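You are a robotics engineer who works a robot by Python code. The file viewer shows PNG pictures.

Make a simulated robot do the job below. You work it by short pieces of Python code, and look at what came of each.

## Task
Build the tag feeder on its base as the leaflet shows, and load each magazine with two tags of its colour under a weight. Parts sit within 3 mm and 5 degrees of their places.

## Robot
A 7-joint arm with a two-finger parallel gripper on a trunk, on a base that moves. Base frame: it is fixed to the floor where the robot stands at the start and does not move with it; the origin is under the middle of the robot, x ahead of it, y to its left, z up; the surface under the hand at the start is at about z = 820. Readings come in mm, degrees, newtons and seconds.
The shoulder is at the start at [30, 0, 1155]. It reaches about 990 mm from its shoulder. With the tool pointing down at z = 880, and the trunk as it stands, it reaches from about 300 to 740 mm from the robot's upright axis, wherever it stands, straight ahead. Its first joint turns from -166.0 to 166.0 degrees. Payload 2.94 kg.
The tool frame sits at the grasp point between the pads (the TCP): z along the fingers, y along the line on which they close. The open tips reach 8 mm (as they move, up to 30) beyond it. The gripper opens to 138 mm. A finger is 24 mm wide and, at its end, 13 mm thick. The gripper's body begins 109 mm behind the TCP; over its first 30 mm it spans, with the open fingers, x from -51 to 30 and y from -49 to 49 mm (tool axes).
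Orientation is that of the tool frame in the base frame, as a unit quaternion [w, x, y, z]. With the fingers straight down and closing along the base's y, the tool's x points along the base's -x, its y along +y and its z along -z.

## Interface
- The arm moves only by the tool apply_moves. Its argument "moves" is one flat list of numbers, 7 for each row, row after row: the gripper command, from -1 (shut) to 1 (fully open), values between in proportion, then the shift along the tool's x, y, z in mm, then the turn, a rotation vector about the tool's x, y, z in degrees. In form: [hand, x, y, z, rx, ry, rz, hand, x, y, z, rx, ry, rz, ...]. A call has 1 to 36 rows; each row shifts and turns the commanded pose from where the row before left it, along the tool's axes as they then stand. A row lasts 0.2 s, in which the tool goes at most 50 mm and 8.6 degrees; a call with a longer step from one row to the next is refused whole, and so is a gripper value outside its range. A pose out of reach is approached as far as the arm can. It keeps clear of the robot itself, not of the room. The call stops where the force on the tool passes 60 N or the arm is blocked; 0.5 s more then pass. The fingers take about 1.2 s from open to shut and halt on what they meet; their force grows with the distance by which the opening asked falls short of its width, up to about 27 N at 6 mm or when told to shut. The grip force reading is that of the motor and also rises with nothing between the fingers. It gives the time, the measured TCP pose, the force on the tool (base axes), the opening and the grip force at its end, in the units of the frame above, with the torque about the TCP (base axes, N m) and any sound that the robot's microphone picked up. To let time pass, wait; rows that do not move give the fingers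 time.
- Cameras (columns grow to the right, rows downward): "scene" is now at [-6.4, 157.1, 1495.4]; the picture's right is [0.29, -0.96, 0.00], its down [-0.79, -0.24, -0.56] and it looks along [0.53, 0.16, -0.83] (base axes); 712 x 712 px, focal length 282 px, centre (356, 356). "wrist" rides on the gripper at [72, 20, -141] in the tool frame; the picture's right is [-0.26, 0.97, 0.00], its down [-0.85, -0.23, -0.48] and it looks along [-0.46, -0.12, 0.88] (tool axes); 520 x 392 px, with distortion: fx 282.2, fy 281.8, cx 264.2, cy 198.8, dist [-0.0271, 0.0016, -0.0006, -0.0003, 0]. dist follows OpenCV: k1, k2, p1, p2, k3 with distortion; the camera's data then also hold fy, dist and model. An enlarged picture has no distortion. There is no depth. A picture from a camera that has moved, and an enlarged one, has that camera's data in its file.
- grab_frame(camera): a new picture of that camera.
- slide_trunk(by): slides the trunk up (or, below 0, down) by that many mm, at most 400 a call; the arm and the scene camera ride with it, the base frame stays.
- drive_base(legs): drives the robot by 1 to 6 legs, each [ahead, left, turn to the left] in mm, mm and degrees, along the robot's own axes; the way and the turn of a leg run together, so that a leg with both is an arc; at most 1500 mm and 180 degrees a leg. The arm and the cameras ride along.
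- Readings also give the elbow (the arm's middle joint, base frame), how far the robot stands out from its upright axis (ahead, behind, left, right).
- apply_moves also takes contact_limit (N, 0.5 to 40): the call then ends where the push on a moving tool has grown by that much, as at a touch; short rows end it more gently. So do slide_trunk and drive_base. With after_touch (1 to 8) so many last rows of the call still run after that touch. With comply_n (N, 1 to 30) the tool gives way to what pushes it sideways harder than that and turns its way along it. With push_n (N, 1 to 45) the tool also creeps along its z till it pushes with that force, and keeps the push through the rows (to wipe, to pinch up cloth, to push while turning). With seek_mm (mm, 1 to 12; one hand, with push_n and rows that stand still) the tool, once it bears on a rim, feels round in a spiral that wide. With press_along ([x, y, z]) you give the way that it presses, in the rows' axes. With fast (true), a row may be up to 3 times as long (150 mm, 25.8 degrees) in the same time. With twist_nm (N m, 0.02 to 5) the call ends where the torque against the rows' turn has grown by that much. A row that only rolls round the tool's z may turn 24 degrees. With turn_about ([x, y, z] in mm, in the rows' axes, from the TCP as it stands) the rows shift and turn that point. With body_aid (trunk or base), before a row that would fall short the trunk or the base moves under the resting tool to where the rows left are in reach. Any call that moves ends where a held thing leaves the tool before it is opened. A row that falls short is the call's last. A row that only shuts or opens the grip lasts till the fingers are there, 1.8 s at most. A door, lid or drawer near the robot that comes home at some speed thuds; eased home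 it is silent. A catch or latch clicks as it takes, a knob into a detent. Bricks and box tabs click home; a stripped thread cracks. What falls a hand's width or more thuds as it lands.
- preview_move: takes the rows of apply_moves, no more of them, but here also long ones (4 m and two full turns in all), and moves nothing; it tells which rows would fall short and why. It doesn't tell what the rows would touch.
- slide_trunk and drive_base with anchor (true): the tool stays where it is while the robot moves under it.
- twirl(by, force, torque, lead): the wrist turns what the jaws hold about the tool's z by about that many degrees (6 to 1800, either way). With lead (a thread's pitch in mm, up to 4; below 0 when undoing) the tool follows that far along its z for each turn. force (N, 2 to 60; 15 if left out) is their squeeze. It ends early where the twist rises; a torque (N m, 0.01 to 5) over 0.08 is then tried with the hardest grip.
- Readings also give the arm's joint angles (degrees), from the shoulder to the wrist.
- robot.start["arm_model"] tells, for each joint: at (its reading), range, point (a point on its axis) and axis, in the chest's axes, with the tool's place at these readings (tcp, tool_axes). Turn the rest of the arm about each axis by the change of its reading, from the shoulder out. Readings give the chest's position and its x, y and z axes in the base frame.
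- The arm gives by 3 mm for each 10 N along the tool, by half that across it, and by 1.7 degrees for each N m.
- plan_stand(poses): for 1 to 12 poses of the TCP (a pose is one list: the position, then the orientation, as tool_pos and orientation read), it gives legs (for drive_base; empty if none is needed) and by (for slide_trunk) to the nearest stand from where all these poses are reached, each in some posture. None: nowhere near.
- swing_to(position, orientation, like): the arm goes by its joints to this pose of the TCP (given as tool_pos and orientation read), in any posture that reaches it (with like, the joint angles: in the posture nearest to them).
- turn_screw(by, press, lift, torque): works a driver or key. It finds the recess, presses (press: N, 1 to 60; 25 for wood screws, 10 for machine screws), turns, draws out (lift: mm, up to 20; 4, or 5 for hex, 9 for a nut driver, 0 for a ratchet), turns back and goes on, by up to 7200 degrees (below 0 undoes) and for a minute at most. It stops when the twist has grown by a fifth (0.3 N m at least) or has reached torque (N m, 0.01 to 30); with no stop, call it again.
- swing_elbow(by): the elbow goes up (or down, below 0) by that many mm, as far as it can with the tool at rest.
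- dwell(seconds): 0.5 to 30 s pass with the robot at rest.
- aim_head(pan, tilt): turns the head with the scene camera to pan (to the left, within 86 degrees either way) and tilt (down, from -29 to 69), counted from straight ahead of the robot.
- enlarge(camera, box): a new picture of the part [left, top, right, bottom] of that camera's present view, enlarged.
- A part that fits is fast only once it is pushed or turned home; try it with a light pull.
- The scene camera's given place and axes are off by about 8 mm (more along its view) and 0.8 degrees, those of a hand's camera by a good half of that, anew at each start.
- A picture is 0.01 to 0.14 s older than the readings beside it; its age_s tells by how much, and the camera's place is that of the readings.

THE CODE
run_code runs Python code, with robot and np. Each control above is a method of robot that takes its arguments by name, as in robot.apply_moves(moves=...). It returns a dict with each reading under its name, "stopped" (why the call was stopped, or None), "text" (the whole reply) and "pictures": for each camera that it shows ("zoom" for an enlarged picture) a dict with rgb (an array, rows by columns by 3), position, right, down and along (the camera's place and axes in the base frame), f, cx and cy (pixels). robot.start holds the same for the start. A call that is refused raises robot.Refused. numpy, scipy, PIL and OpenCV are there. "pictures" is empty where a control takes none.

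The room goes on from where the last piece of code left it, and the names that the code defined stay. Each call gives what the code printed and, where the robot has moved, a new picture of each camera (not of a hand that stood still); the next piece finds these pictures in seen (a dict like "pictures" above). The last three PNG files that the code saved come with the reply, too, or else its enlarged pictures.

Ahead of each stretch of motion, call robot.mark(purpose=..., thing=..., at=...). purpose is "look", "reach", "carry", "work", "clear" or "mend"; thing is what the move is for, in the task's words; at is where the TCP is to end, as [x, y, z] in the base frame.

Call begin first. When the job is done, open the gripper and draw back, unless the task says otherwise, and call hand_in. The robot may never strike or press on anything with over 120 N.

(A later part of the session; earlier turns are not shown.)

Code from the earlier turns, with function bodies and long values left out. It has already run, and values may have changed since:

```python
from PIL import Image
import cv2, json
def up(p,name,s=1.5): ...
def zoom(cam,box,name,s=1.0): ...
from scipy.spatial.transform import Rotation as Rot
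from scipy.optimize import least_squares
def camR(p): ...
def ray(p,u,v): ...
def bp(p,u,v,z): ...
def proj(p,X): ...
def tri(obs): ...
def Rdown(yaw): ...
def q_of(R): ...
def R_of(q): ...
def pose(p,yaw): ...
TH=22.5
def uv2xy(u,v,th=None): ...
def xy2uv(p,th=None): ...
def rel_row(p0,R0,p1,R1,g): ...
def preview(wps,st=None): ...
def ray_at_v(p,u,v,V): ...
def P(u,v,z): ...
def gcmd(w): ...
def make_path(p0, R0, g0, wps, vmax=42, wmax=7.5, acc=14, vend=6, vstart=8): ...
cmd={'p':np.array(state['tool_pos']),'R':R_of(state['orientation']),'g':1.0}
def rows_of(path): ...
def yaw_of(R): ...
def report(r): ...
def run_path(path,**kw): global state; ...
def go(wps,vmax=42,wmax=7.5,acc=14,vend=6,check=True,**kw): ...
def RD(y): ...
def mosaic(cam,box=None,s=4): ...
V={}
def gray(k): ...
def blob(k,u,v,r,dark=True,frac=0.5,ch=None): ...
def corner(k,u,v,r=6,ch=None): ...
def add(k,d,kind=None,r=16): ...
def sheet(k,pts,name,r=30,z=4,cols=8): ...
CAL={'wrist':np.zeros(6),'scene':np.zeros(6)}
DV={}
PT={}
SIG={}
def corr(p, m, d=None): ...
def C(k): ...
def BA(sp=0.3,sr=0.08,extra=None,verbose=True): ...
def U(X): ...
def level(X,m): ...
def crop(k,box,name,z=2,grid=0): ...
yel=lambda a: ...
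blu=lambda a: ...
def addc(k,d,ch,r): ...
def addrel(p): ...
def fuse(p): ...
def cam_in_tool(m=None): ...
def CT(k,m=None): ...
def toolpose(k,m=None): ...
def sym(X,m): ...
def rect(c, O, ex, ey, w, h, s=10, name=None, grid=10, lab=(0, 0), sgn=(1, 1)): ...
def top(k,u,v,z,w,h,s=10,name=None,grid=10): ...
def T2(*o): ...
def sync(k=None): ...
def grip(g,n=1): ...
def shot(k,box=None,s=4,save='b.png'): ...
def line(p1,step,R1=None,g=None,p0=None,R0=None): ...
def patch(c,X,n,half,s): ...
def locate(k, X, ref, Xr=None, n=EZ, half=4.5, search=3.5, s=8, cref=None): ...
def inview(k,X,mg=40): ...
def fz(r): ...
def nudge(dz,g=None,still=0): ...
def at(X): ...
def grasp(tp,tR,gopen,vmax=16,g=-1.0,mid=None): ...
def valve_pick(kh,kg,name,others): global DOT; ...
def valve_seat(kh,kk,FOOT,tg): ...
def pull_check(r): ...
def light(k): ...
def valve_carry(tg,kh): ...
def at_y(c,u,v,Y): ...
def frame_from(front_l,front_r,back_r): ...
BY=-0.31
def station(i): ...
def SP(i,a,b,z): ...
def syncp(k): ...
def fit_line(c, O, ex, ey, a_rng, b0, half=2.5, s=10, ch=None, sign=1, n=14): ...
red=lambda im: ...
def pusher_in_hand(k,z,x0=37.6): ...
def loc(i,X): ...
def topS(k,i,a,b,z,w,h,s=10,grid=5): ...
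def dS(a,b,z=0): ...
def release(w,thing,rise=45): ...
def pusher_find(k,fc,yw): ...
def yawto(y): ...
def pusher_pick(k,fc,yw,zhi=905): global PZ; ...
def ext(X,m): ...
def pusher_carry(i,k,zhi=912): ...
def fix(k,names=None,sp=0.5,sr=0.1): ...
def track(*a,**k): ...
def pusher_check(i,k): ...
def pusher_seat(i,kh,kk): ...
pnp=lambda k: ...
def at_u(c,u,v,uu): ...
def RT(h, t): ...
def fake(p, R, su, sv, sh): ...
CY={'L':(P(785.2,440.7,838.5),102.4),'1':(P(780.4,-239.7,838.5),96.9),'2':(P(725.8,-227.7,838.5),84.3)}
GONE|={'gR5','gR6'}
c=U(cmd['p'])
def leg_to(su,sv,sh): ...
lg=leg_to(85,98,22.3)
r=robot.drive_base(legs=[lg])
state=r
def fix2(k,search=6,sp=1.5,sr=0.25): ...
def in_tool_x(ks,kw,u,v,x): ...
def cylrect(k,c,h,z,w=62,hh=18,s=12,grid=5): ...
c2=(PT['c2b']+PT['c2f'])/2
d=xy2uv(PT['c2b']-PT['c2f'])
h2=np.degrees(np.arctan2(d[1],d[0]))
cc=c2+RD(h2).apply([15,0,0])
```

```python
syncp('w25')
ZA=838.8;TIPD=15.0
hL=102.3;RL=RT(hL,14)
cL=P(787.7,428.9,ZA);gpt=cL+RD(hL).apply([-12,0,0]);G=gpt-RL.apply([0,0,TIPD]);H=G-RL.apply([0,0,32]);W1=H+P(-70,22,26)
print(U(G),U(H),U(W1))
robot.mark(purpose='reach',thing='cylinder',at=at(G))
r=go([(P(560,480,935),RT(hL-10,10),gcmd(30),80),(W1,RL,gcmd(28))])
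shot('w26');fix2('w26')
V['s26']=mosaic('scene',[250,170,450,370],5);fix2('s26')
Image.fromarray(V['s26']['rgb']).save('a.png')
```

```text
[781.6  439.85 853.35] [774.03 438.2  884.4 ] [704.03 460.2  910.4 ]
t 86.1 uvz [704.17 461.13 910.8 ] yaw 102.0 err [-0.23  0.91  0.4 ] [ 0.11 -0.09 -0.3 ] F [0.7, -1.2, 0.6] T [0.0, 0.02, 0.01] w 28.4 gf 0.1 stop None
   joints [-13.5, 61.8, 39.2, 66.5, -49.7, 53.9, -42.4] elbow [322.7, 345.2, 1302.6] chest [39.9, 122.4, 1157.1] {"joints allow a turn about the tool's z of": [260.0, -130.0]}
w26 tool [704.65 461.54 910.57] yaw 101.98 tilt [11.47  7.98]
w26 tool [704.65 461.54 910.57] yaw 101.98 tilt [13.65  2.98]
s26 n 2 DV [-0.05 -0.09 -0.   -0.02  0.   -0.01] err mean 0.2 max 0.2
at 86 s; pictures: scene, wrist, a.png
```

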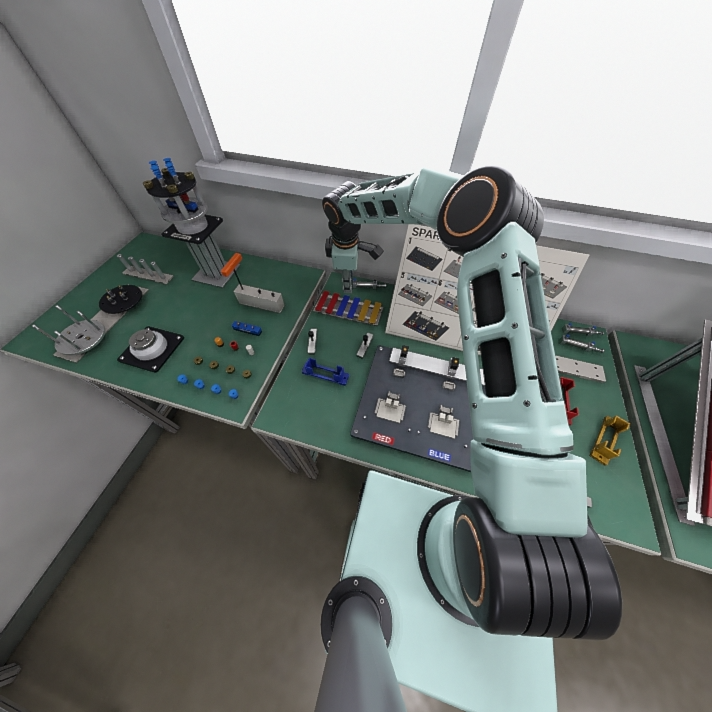

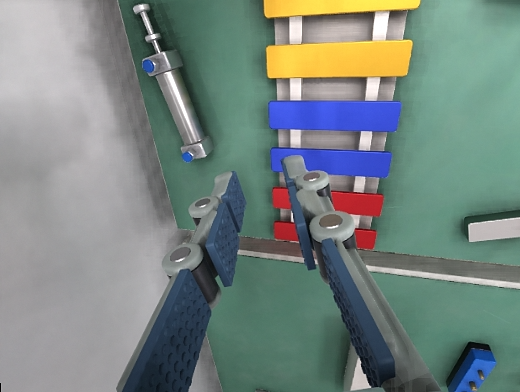

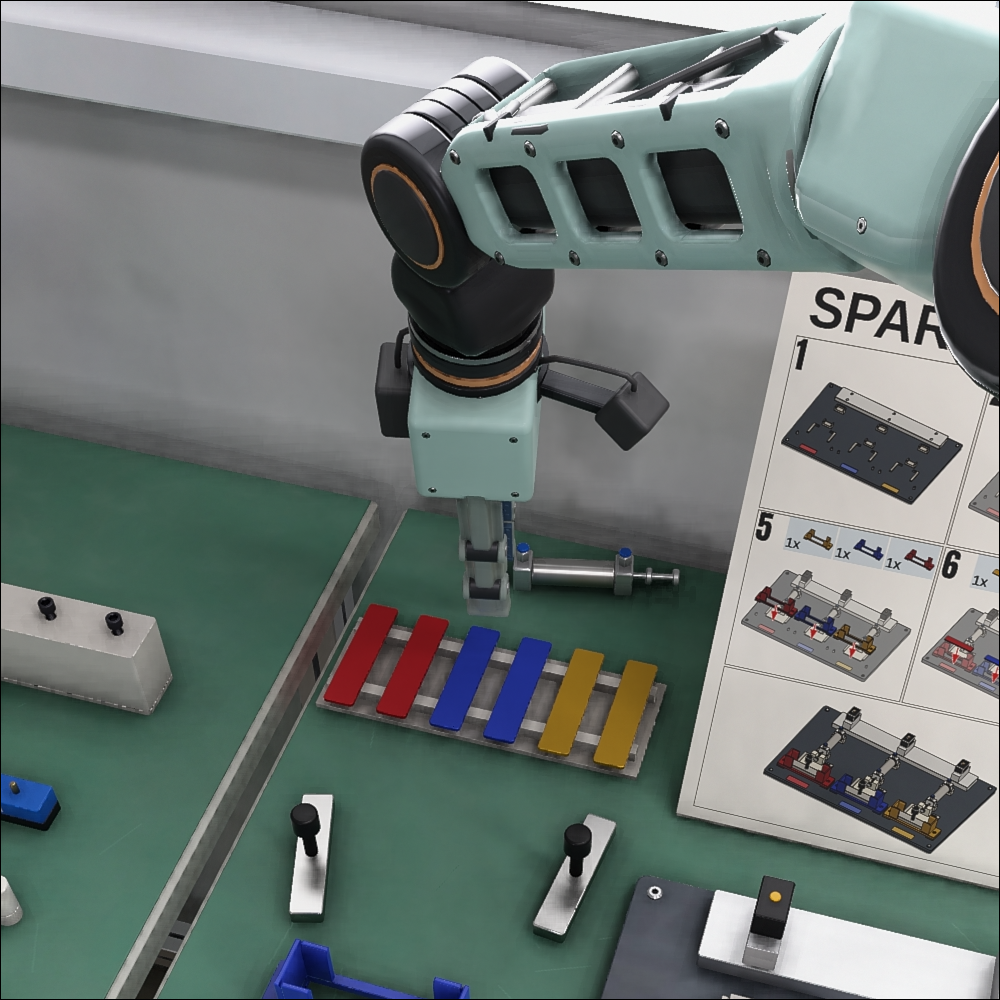

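View /workdir/runs/start0/b.png

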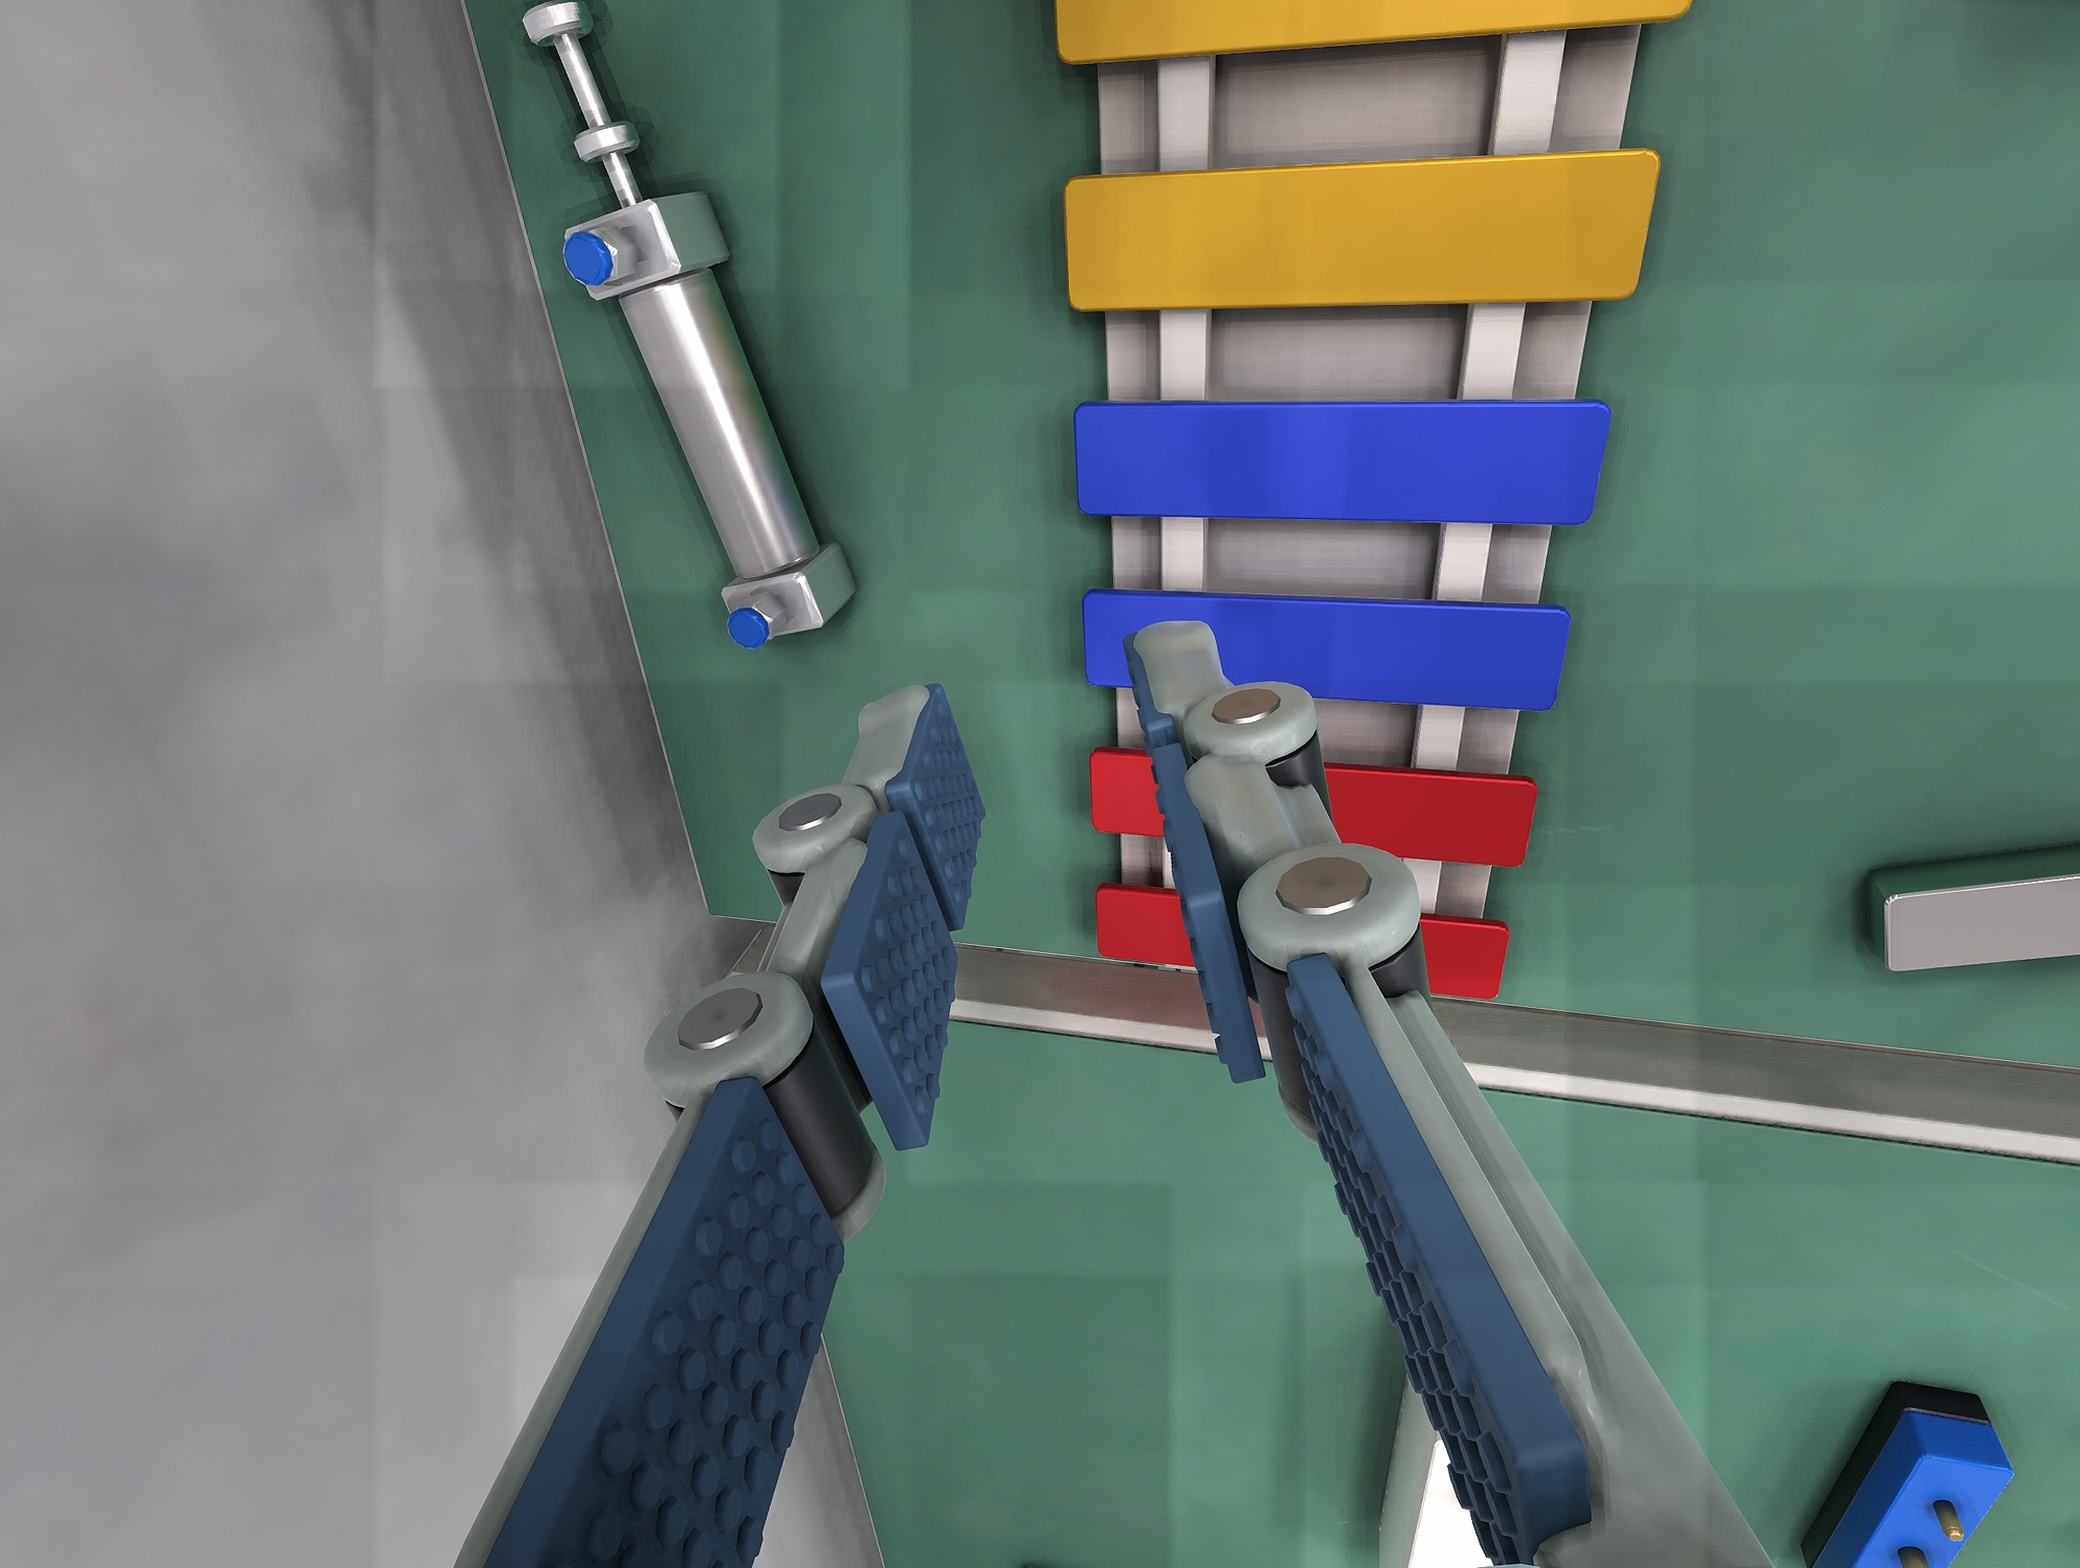

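```python
AM=robot.start['arm_model']
def FK(q,st=None):
    st=st or state
    R=Rot.identity();t=np.zeros(3);pts=[];axs=[]
    for i in range(7):
        p=R.apply(AM['point'][i])+t;a=R.apply(AM['axis'][i]);a/=np.linalg.norm(a);pts.append(p);axs.append(a)
        Q=Rot.from_rotvec(a*np.radians(q[i]-AM['at'][i]));R=Q*R;t=Q.apply(t-p)+p
    Rc=Rot.from_matrix(np.array(st['chest axes']).T);pc=np.array(st['chest position'])
    return Rc.apply(R.apply(AM['tcp'])+t)+pc,Rc*R*Rot.from_matrix(np.array(AM['tool_axes']).T),Rc.apply(pts)+pc,Rc.apply(axs)
def IK(p,R,q0,st=None):
    f=lambda q:np.r_[FK(q,st)[0]-p,np.degrees((FK(q,st)[1]*R.inv()).as_rotvec())*4,(q-q0)*0.01]
    return least_squares(f,np.array(q0,float)).x
q=np.array(state['joint angles']);p,R,pts,axs=FK(q);print(U(p),U(state['tool_pos']))
wc=pts[5]+R.apply([0,0,-9]);ax=axs[5];print('wrist',U(wc),U(ax))
def on_line(c,u,v,O,a):
    o,d=ray(c,u,v);s=np.linalg.lstsq(np.c_[a,-d],o-O,rcond=None)[0];return s[0],np.linalg.norm(O+a*s[0]-o-d*s[1])
print('near disc',on_line(C('s26'),407,217,wc,ax),'rim',on_line(C('s26'),361,170,wc,ax),'far top',on_line(C('s26'),490,57,wc,ax),on_line(C('s26'),528,75,wc,ax))
def in_tool_y(ks,kw,u,v,y):
    p,R=toolpose(kw);o,d=ray(C(ks),u,v);o=R.inv().apply(o-p);d=R.inv().apply(d);return o+d*(y-o[1])/d[1]
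for y in(8,22,36): print('cam',in_tool_y('s26','w26',669,405,y),in_tool_y('s26','w26',627,450,y))
im=V['s26']['rgb'].copy()
def cylpts(wc,ax,r,h1,h2):
    e=np.cross(ax,[0,0,1]);e/=np.linalg.norm(e);f=np.cross(ax,e);t=np.linspace(0,2*np.pi,60)[:,None]
    return np.vstack([wc+ax*h+r*(e*np.cos(t)+f*np.sin(t)) for h in(h1,h2)])
for u,v in proj(C('s26'),cylpts(wc,ax,36,-50,50)): cv2.circle(im,(int(u),int(v)),1,(255,0,255),-1)
Image.fromarray(im[:500,250:750]).resize((1000,1000)).save('z1.png')
for nm,T in(('H',H),('G',G)):
    q1=IK(T,RL,q);p,R,pts,axs=FK(q1);w=pts[5]+R.apply([0,0,-9]);X=np.array([U(x) for x in cylpts(w,axs[5],36,-50,50)]);print(nm,q1,'wrist',U(w),U(axs[5]),'far',X[X[:,0].argmax()],'elbow',U(pts[3]),'cam',U(T+RL.apply([100,22,-165])))
```

```text
[704.1  461.   910.88] [704.17 461.13 910.8 ]
wrist [ 637.43  446.19 1183.45] [-0.84  0.51 -0.18]
near disc (np.float64(32.36658821830579), np.float64(0.04928660614281314)) rim (np.float64(39.511220728456266), np.float64(23.86071064579995)) far top (np.float64(-35.96611977422107), np.float64(30.35802462333562)) (np.float64(-48.24562912013552), np.float64(16.78247567951701))
cam [  96.2     8.   -157.59] [  77.35    8.   -121.8 ]
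cam [  95.37   22.   -174.37] [  77.07   22.   -139.62]
cam [  94.54   36.   -191.14] [  76.79   36.   -157.44]
H [-14.22  72.84  39.88  46.38 -48.84  59.16 -55.02] wrist [ 707.61  423.7  1157.06] [-0.72  0.68 -0.14] far [ 768.55  415.19 1160.2 ] elbow [ 449.18  205.85 1238.22] cam [ 735.48  327.45 1039.18]
G [-15.6   77.32  39.45  41.54 -49.27  58.48 -56.55] wrist [ 715.17  425.35 1126.01] [-0.7   0.7  -0.13] far [ 775.88  415.22 1128.88] elbow [ 451.64  215.1  1210.35] cam [ 743.04  329.1  1008.13]
at 86 s; pictures: z1.png
```

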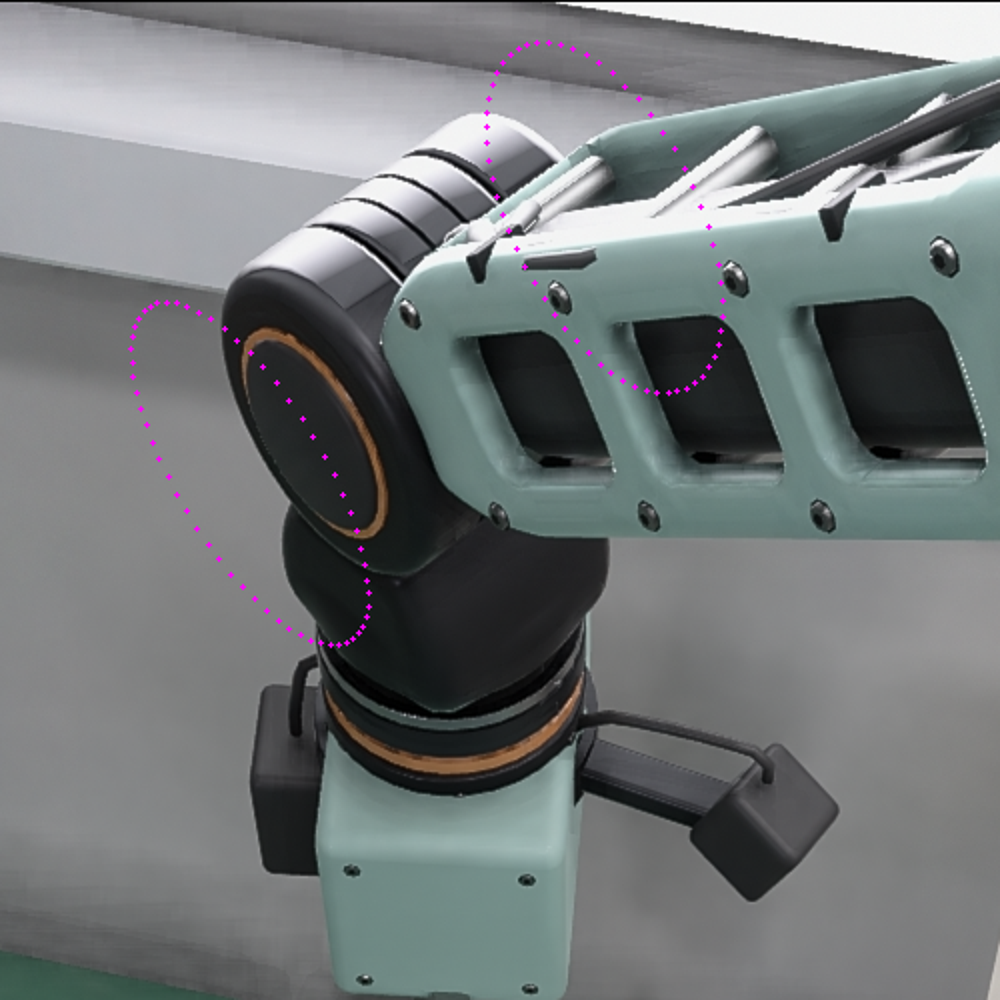

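```python
addc('w26',dict(cLf=(588,258),cLb=(748,628)),blu,36)
addc('s26',dict(cLf=(625,552),cLb=(523,548)),blu,11)
addc('s25',dict(cLf=(699,602),cLb=(617,598.5)),blu,9)
for n in('cLb','cLf','c1b','c1f','c2b','c2f'): SIG[n]=1.5
sd=BA(sp=0.5,sr=0.1,extra=ext,verbose=False);print(cam_in_tool()[0],CAL['wrist'],DV['w26'])
for n in('cLb','cLf','c1b','c1f','c2b','c2f','bTL'): print(n,U(PT[n]))
def cyl_of(b,f):
    d=xy2uv(b-f);c=(b+f)/2;c[2]-=19.6;return c,float(np.degrees(np.arctan2(d[1],d[0]))),float(np.hypot(*d))
cL,hL,L=cyl_of(PT['cLb'],PT['cLf']);print(U(cL),hL,L)
RL=RT(hL,14);gpt=cL+RD(hL).apply([-11,0,0]);G=gpt-RL.apply([0,0,TIPD]);H=G-RL.apply([0,0,24])
sync('w26');cmd['R']=RT(102.3,14)
r=go([(H+P(-6,3,10),RL,gcmd(26),15),(H,RL,gcmd(25))],vmax=22,contact_limit=None) if 0 else go([(H+P(-4,2,12),RL,gcmd(26),14),(H,RL,gcmd(25))],vmax=22,vend=4)
shot('w27',[100,30,420,260]);
```

```text
[  72.59   19.95 -140.94] [ 0.02 -0.18  0.49  0.09  0.12 -0.04] [ 0.26 -0.12  0.13 -0.01 -0.04 -0.02]
cLb [778.61 461.55 859.36]
cLf [794.12 395.77 858.5 ]
c1b [ 776.31 -206.16  858.16]
c1f [ 784.5  -273.58  858.2 ]
c2b [ 729.12 -194.02  858.06]
c2f [ 722.36 -261.65  858.11]
bTL [302.35 142.5  840.32]
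[786.36 428.66 839.33] 103.27166177204549 67.57709469205084
t 87.9 uvz [771.57 436.24 877.6 ] yaw 103.32 err [-2.48 -2.07  0.43] [0.34 0.02 0.05] F [-0.2, 0.4, -0.3] T [0.02, 0.0, -0.05] w 24.9 gf 0.0 stop None
   joints [-13.7, 72.7, 39.3, 47.7, -48.4, 57.5, -55.9] elbow [337.9, 362.0, 1235.8] chest [39.5, 122.7, 1155.1] {"joints allow a turn about the tool's z of": [250.0, -120.0]}
w27 tool [772.82 437.01 876.97] yaw 103.25 tilt [11.26  8.41]
at 88 s; pictures: scene, wrist, b.png
```

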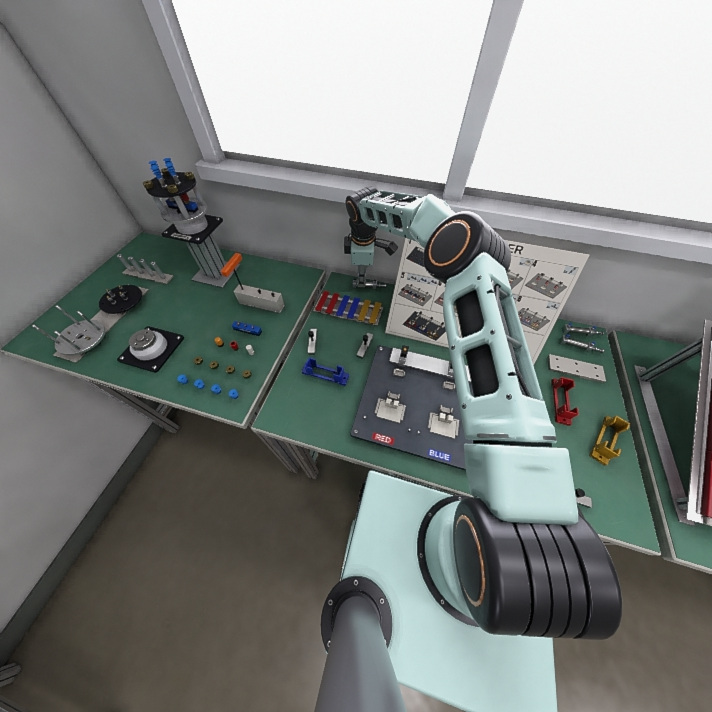

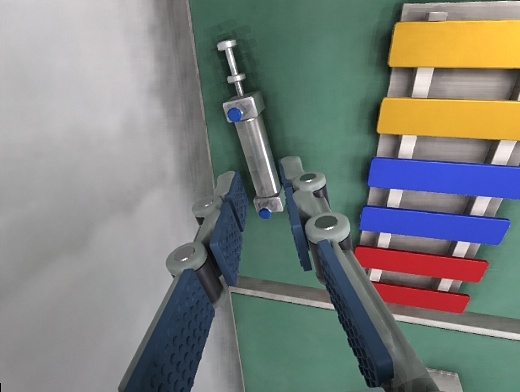

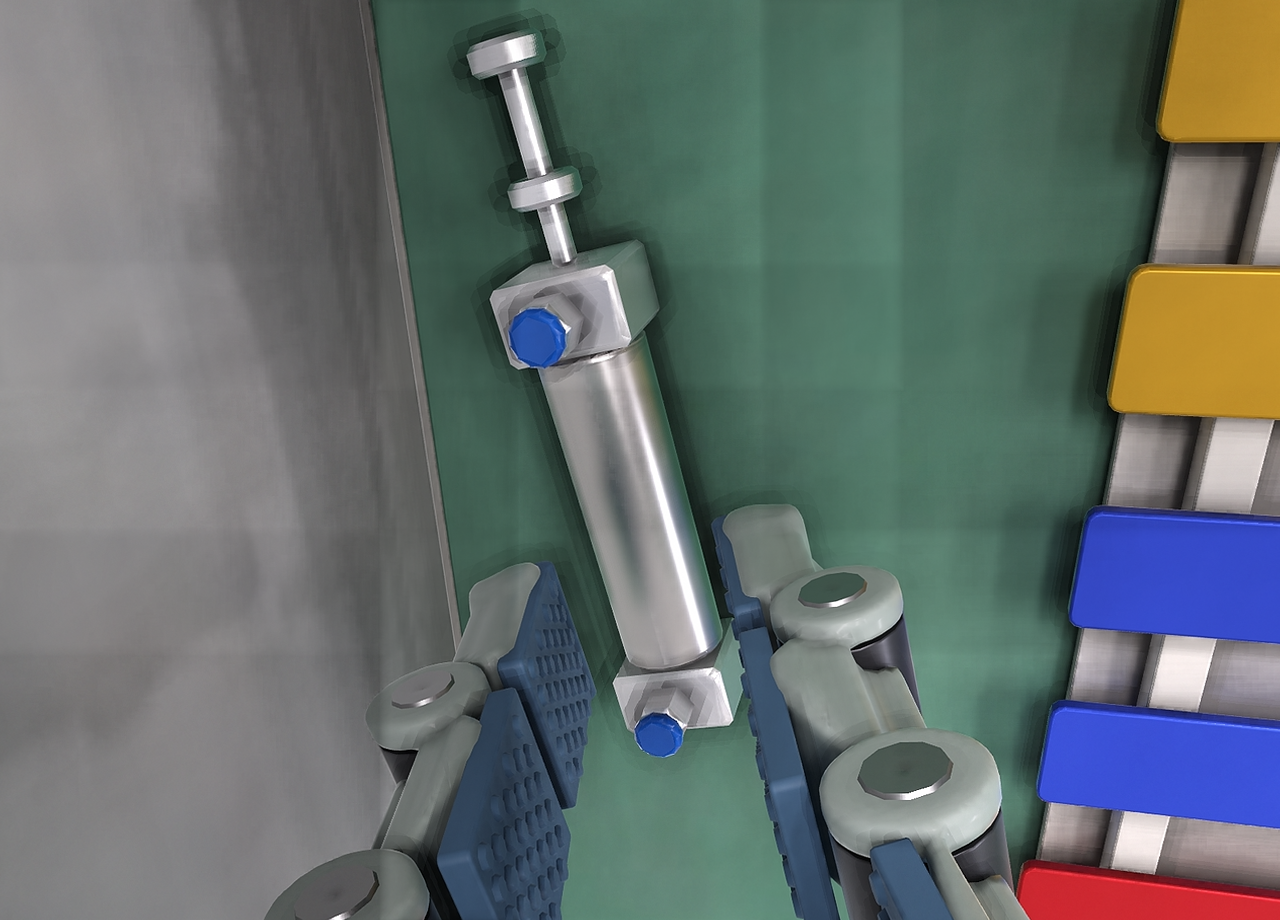

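```python
ZC=858.25
def caps(k,b,f,z=ZC,r=40):
    out=[]
    for X in(b,f):
        a=proj(C(k),X)[0];a=blob(k,*a,r,False,.5,blu);out.append(bp(C(k),*a,z))
    return out
b,f=caps('w27',PT['cLb'],PT['cLf']);cL,hL,L=cyl_of(b,f);print(U(b),U(f),U(cL),hL,L)
def cyl_grasp(k,c,h,shift,tilt,tipd=15.3):
    syncp(k);Rn=yawto(h) if abs(yaw_of(cmd['R'])-TH-h)>0.3 else cmd['R']
    gpt=c+RD(h).apply([-shift,0,0]);G=gpt-RT(h,tilt).apply([0,0,tipd]);z=Rn.apply([0,0,1])
    a=G-z*13
    path=line(a,5,R1=Rn,g=gcmd(25))+line(G,4.5,R1=Rn,g=gcmd(25),p0=a,R0=Rn)
    r=run_path(path,contact_limit=6)
    return r,G
r,G=cyl_grasp('w27',cL,hL,11,14)
shot('w28',[100,30,420,260]);print(U(G))
b2,f2=caps('w28',b,f);c2_,h2_,L=cyl_of(b2,f2);p,R=toolpose('w28');print('barrel in tool',R.inv().apply(c2_-p),h2_,L)
```

```text
[777.29 461.82 858.25] [792.3  395.93 858.25] [784.8  428.87 838.65] 102.83392114787833 67.58478898012777
t 89.4 uvz [779.87 438.76 854.5 ] yaw 102.86 err [1.05 0.41 1.  ] [0.28 0.11 0.02] F [-0.4, 0.5, 0.3] T [-0.03, -0.01, -0.02] w 24.9 gf 0.0 stop None
   joints [-15.2, 76.5, 38.7, 43.0, -48.3, 57.6, -56.9] elbow [335.8, 369.3, 1212.8] chest [39.5, 122.7, 1155.1] {"joints allow a turn about the tool's z of": [250.0, -120.0]}
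w28 tool [779.43 438.87 854.18] yaw 102.79 tilt [11.21  8.29]
[778.74 438.78 853.5 ]
barrel in tool [11.6   0.46 15.83] 102.88612029623998 68.15411922044517
at 89 s; pictures: scene, wrist, b.png
```

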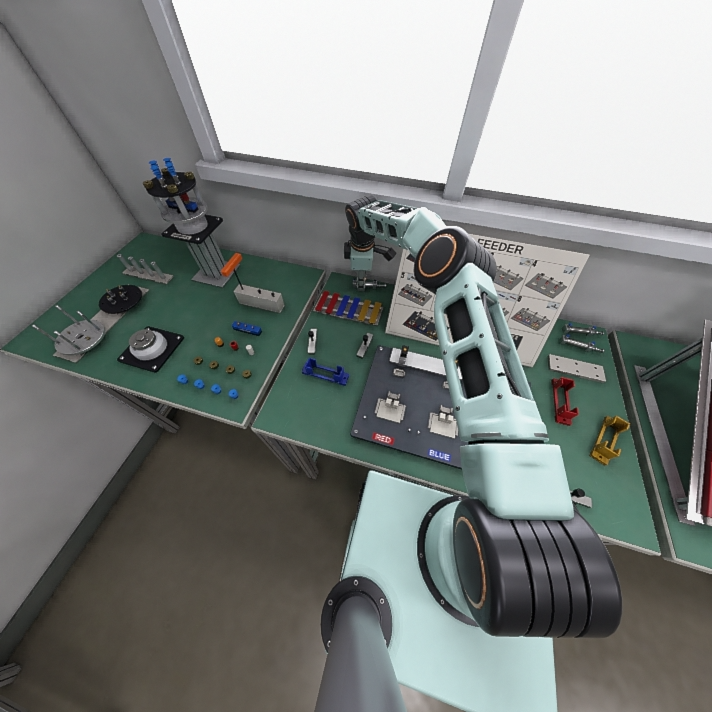

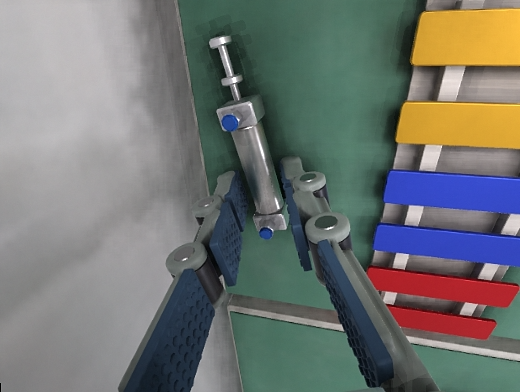

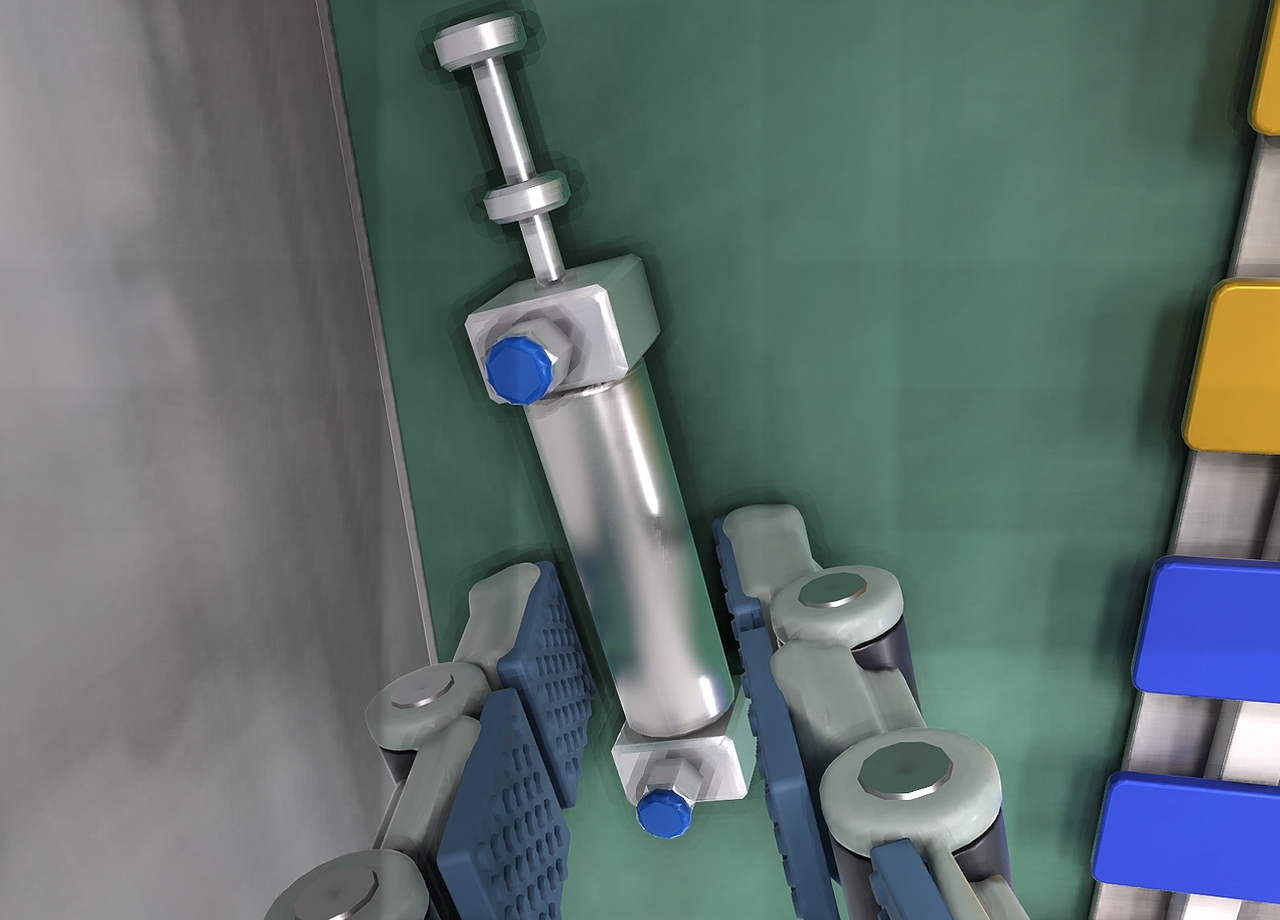

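```python
syncp('w28');b0,f0=b2,f2;p,R=toolpose('w28')
q=cmd['p']+cmd['R'].apply([0,0,1.0])
r=run_path([(q,cmd['R'],gcmd(20)),(q,cmd['R'],-1)])
shot('w29',[100,30,420,260]);
b2,f2=caps('w29',b0,f0);c2_,h2_,L=cyl_of(b2,f2);p,R=toolpose('w29');print('barrel in tool',R.inv().apply(c2_-p),h2_,L,U(b2-b0),U(f2-f0))
ims=[topS(k,i,144,0,z,22,16,14,2) for z in(845,851) for k,i in(('w4',0),('w1',0),('w9',0))]
Image.fromarray(np.vstack([np.hstack(ims[:3]),np.hstack(ims[3:])])).save('z1.png')
```

```text
t 90.3 uvz [779.83 438.66 854.4 ] yaw 102.81 err [ 0.25 -0.18  1.19] [0.39 0.05 0.02] F [0.6, -0.5, 1.5] T [-0.01, -0.01, -0.06] w 17.7 gf 26.6 stop None
   joints [-15.2, 76.5, 38.6, 43.1, -48.3, 57.3, -56.8] elbow [336.1, 369.0, 1213.9] chest [39.4, 122.5, 1155.2] {"joints allow a turn about the tool's z of": [250.0, -120.0]}
w29 tool [779.4  438.86 854.08] yaw 102.77 tilt [11.29  8.38]
barrel in tool [11.66 -0.07 15.87] 102.69901594928793 68.17247377304747 [0.62 0.1  0.  ] [0.41 0.03 0.  ]
at 90 s; pictures: scene, wrist, b.png, z1.png
```

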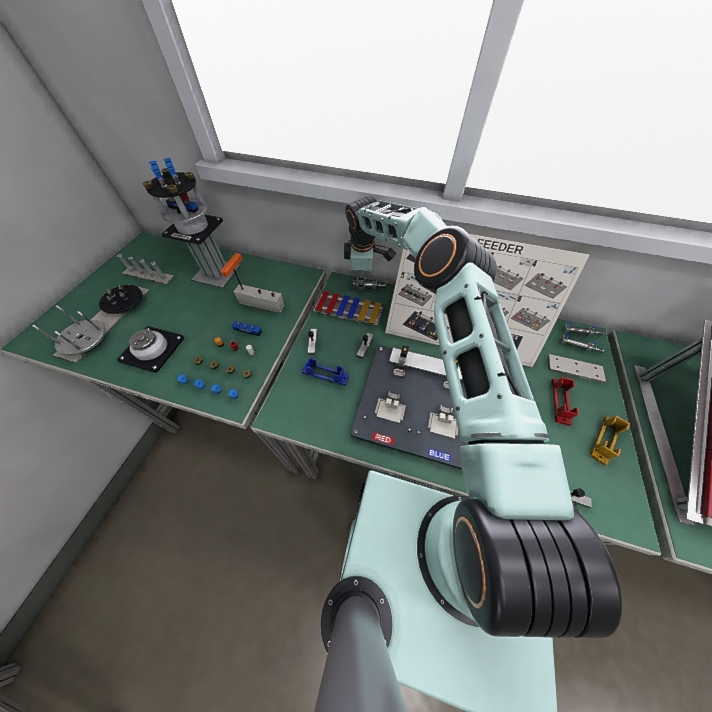

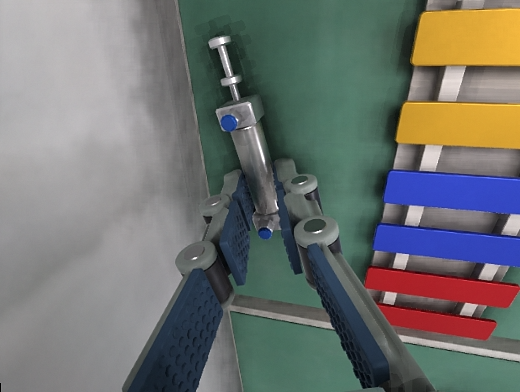

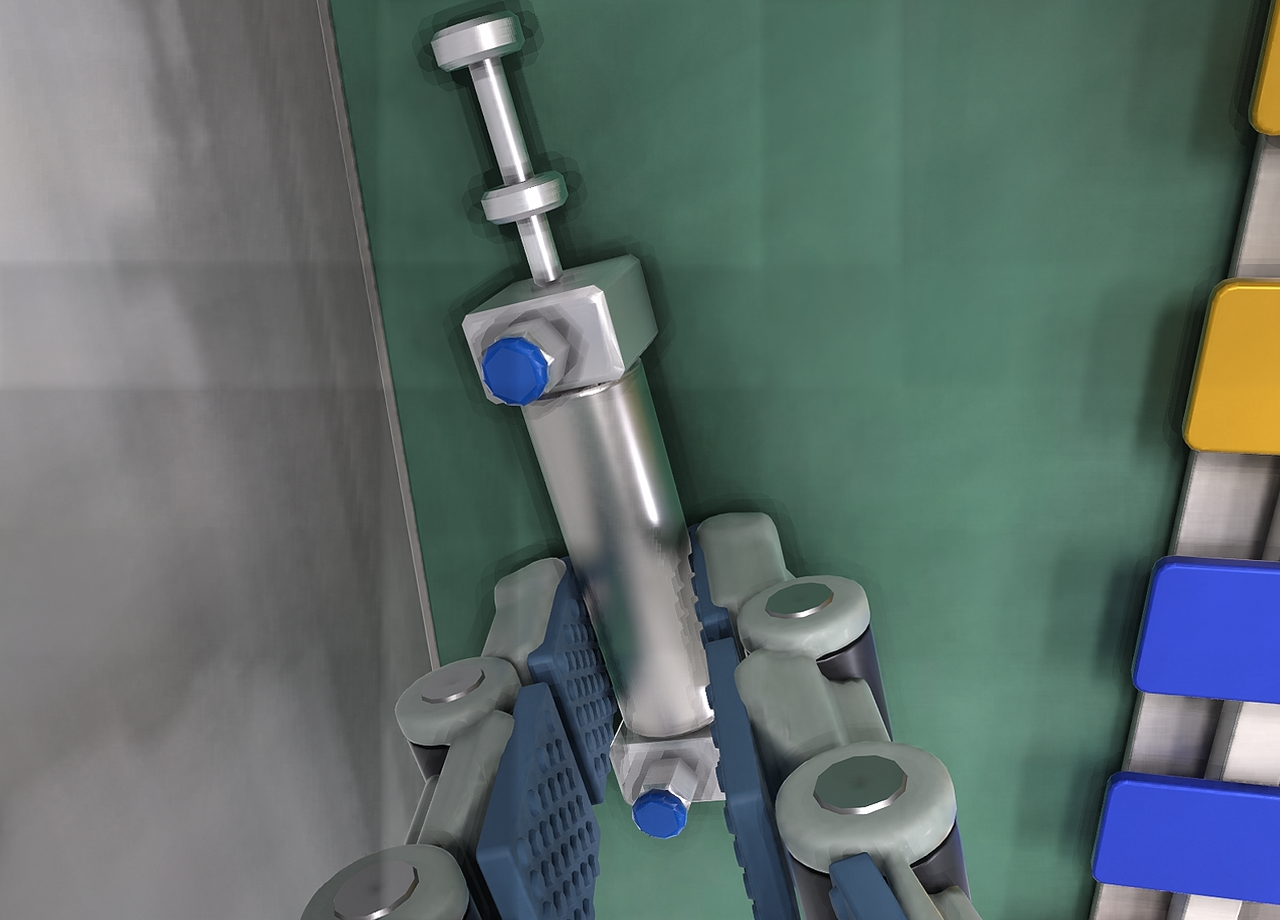

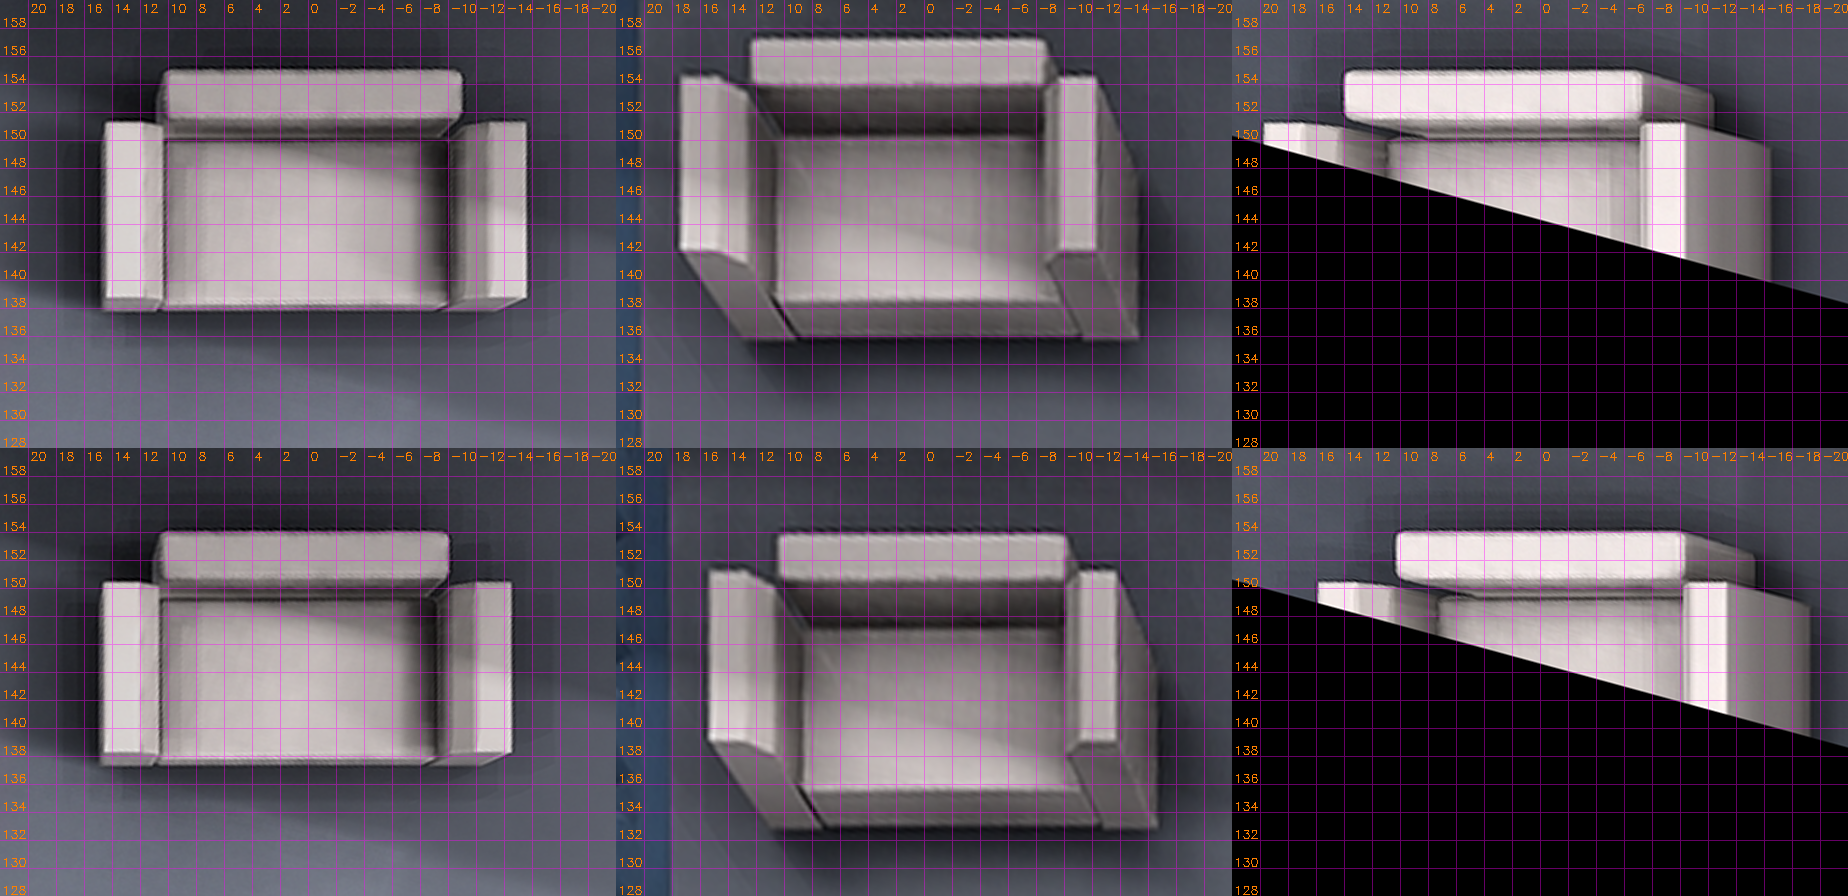

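View /workdir/runs/start0/z1.png

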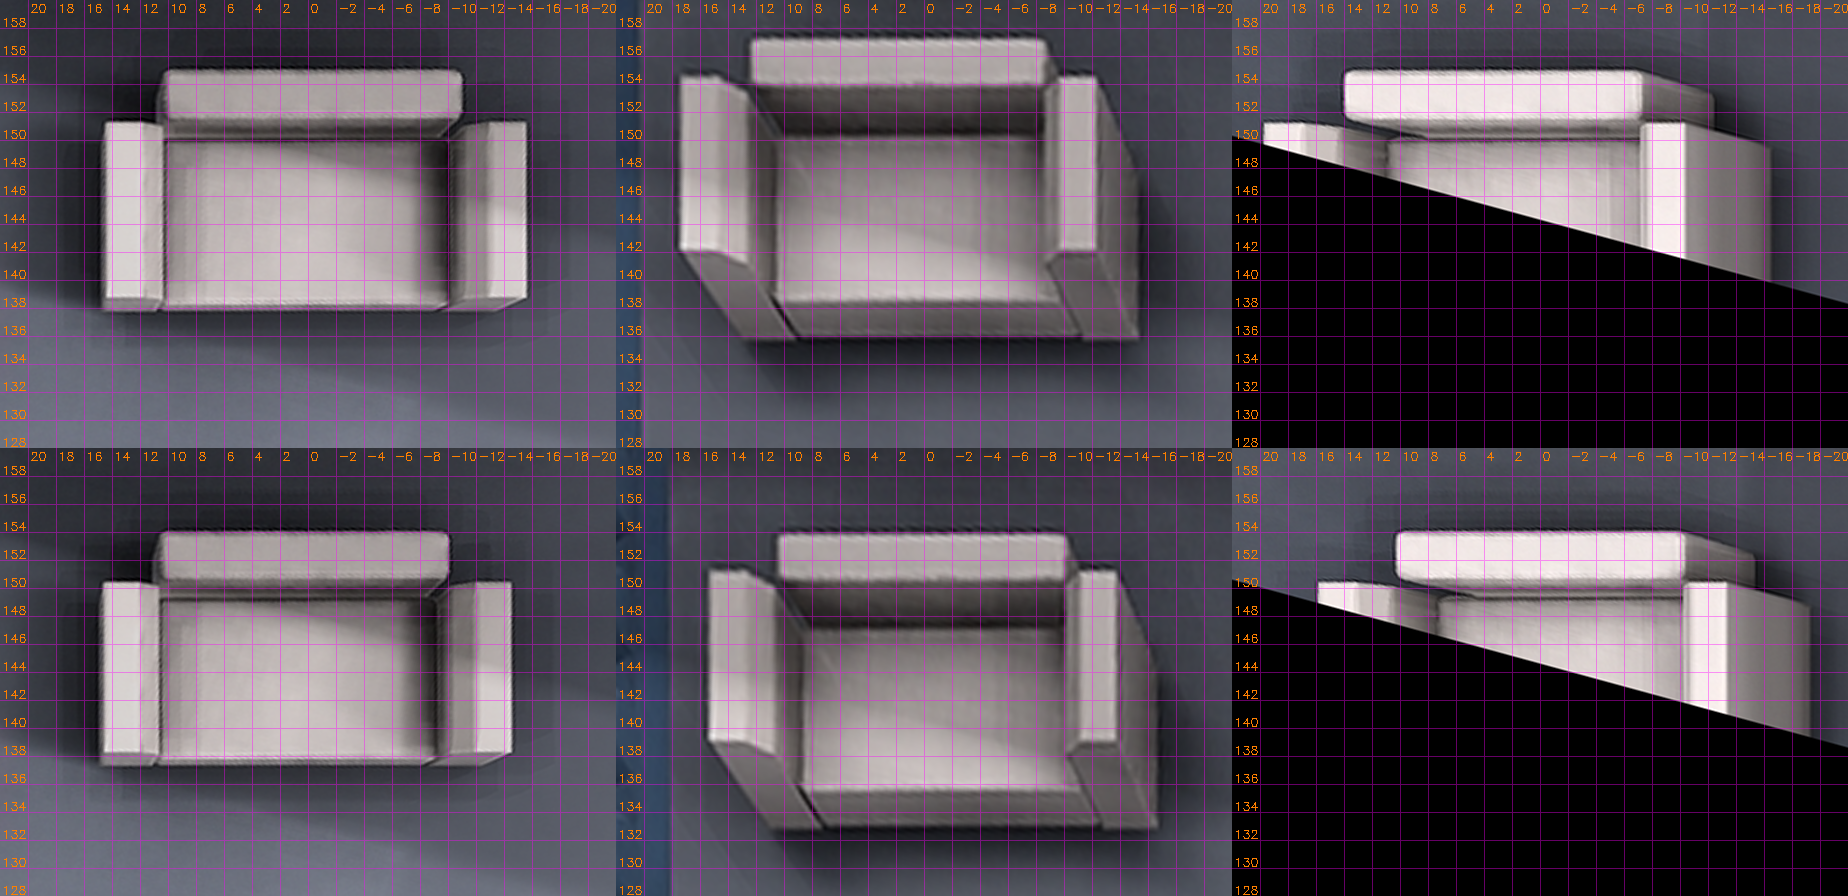

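```python
ZAX=855.1;CA=109.3
def cyl_hold(k,b,f):
    global HOLD
    p,R=toolpose(k);c,h,L=cyl_of(b,f)
    HOLD=dict(b=R.inv().apply(b-p),f=R.inv().apply(f-p),c=R.inv().apply(c-p),R=R.inv()*RD(h))
def cyl_target(i):
    R=RD(BY)*HOLD['R'].inv();return SP(i,CA,0.2,ZAX)-R.apply(HOLD['c']),R
def cyl_check(i,k):
    p,R=toolpose(k);o=[]
    for n in 'bf':
        a=proj(CT(k),HOLD[n])[0];a2=blob(k,*a,44,False,.5,blu);o.append(np.array(a2)-a)
    c=loc(i,p+R.apply(HOLD['c']))-[CA,0.2,ZAX];rv=np.degrees((RD(BY).inv()*R*HOLD['R']).as_rotvec())
    print('cap slip px',o,'centre',c,'roll,pitch,turn',rv);return c,rv
cyl_hold('w29',b2,f2);syncp('w29')
T,RTg=cyl_target(0);z=cmd['R'].apply([0,0,1]);p0=cmd['p']
robot.mark(purpose='carry',thing='cylinder',at=at(T))
wps=[(p0-z*30,cmd['R'],-1,14),(p0-z*30+P(-75,20,30),cmd['R'],-1,30),(P(580,420,940),RT(65,14),-1,70),(T+[0,0,62],RTg,-1,30),(T+[0,0,21],RTg,-1)]
r=go(wps,vend=5,acc=10)
shot('w30');fix2('w30',4,0.8,0.15);cyl_check(0,'w30')
```

```text
t 94.8 uvz [453.54 253.   889.5 ] yaw -0.0 err [ 1.52  0.57 -2.03] [ 0.1  -0.11  0.23] F [-0.1, 0.2, -0.4] T [0.03, -0.01, 0.02] w 17.7 gf 26.9 stop None
   joints [-18.2, 31.7, 17.3, 122.1, -33.5, 40.3, 62.0] elbow [227.5, 283.1, 1443.7] chest [40.7, 123.1, 1154.6] {"joints allow a turn about the tool's z of": [190.0, -260.0]}
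w30 tool [452.98 253.15 889.75] yaw -0.04 tilt [  5.71 -12.75]
w30 n 4 DV [ 0.62 -2.87  0.04 -0.   -0.03 -0.04] err mean 0.41 max 0.5
w30 tool [452.49 250.18 889.84] yaw -0.08 tilt [  0.41 -13.98]
cap slip px [array([-1.57, -0.13]), array([-1.31,  0.72])] centre [ 0.63 -2.87 19.28] roll,pitch,turn [-0.08 -0.12 -0.16]
at 95 s; pictures: scene, wrist
```

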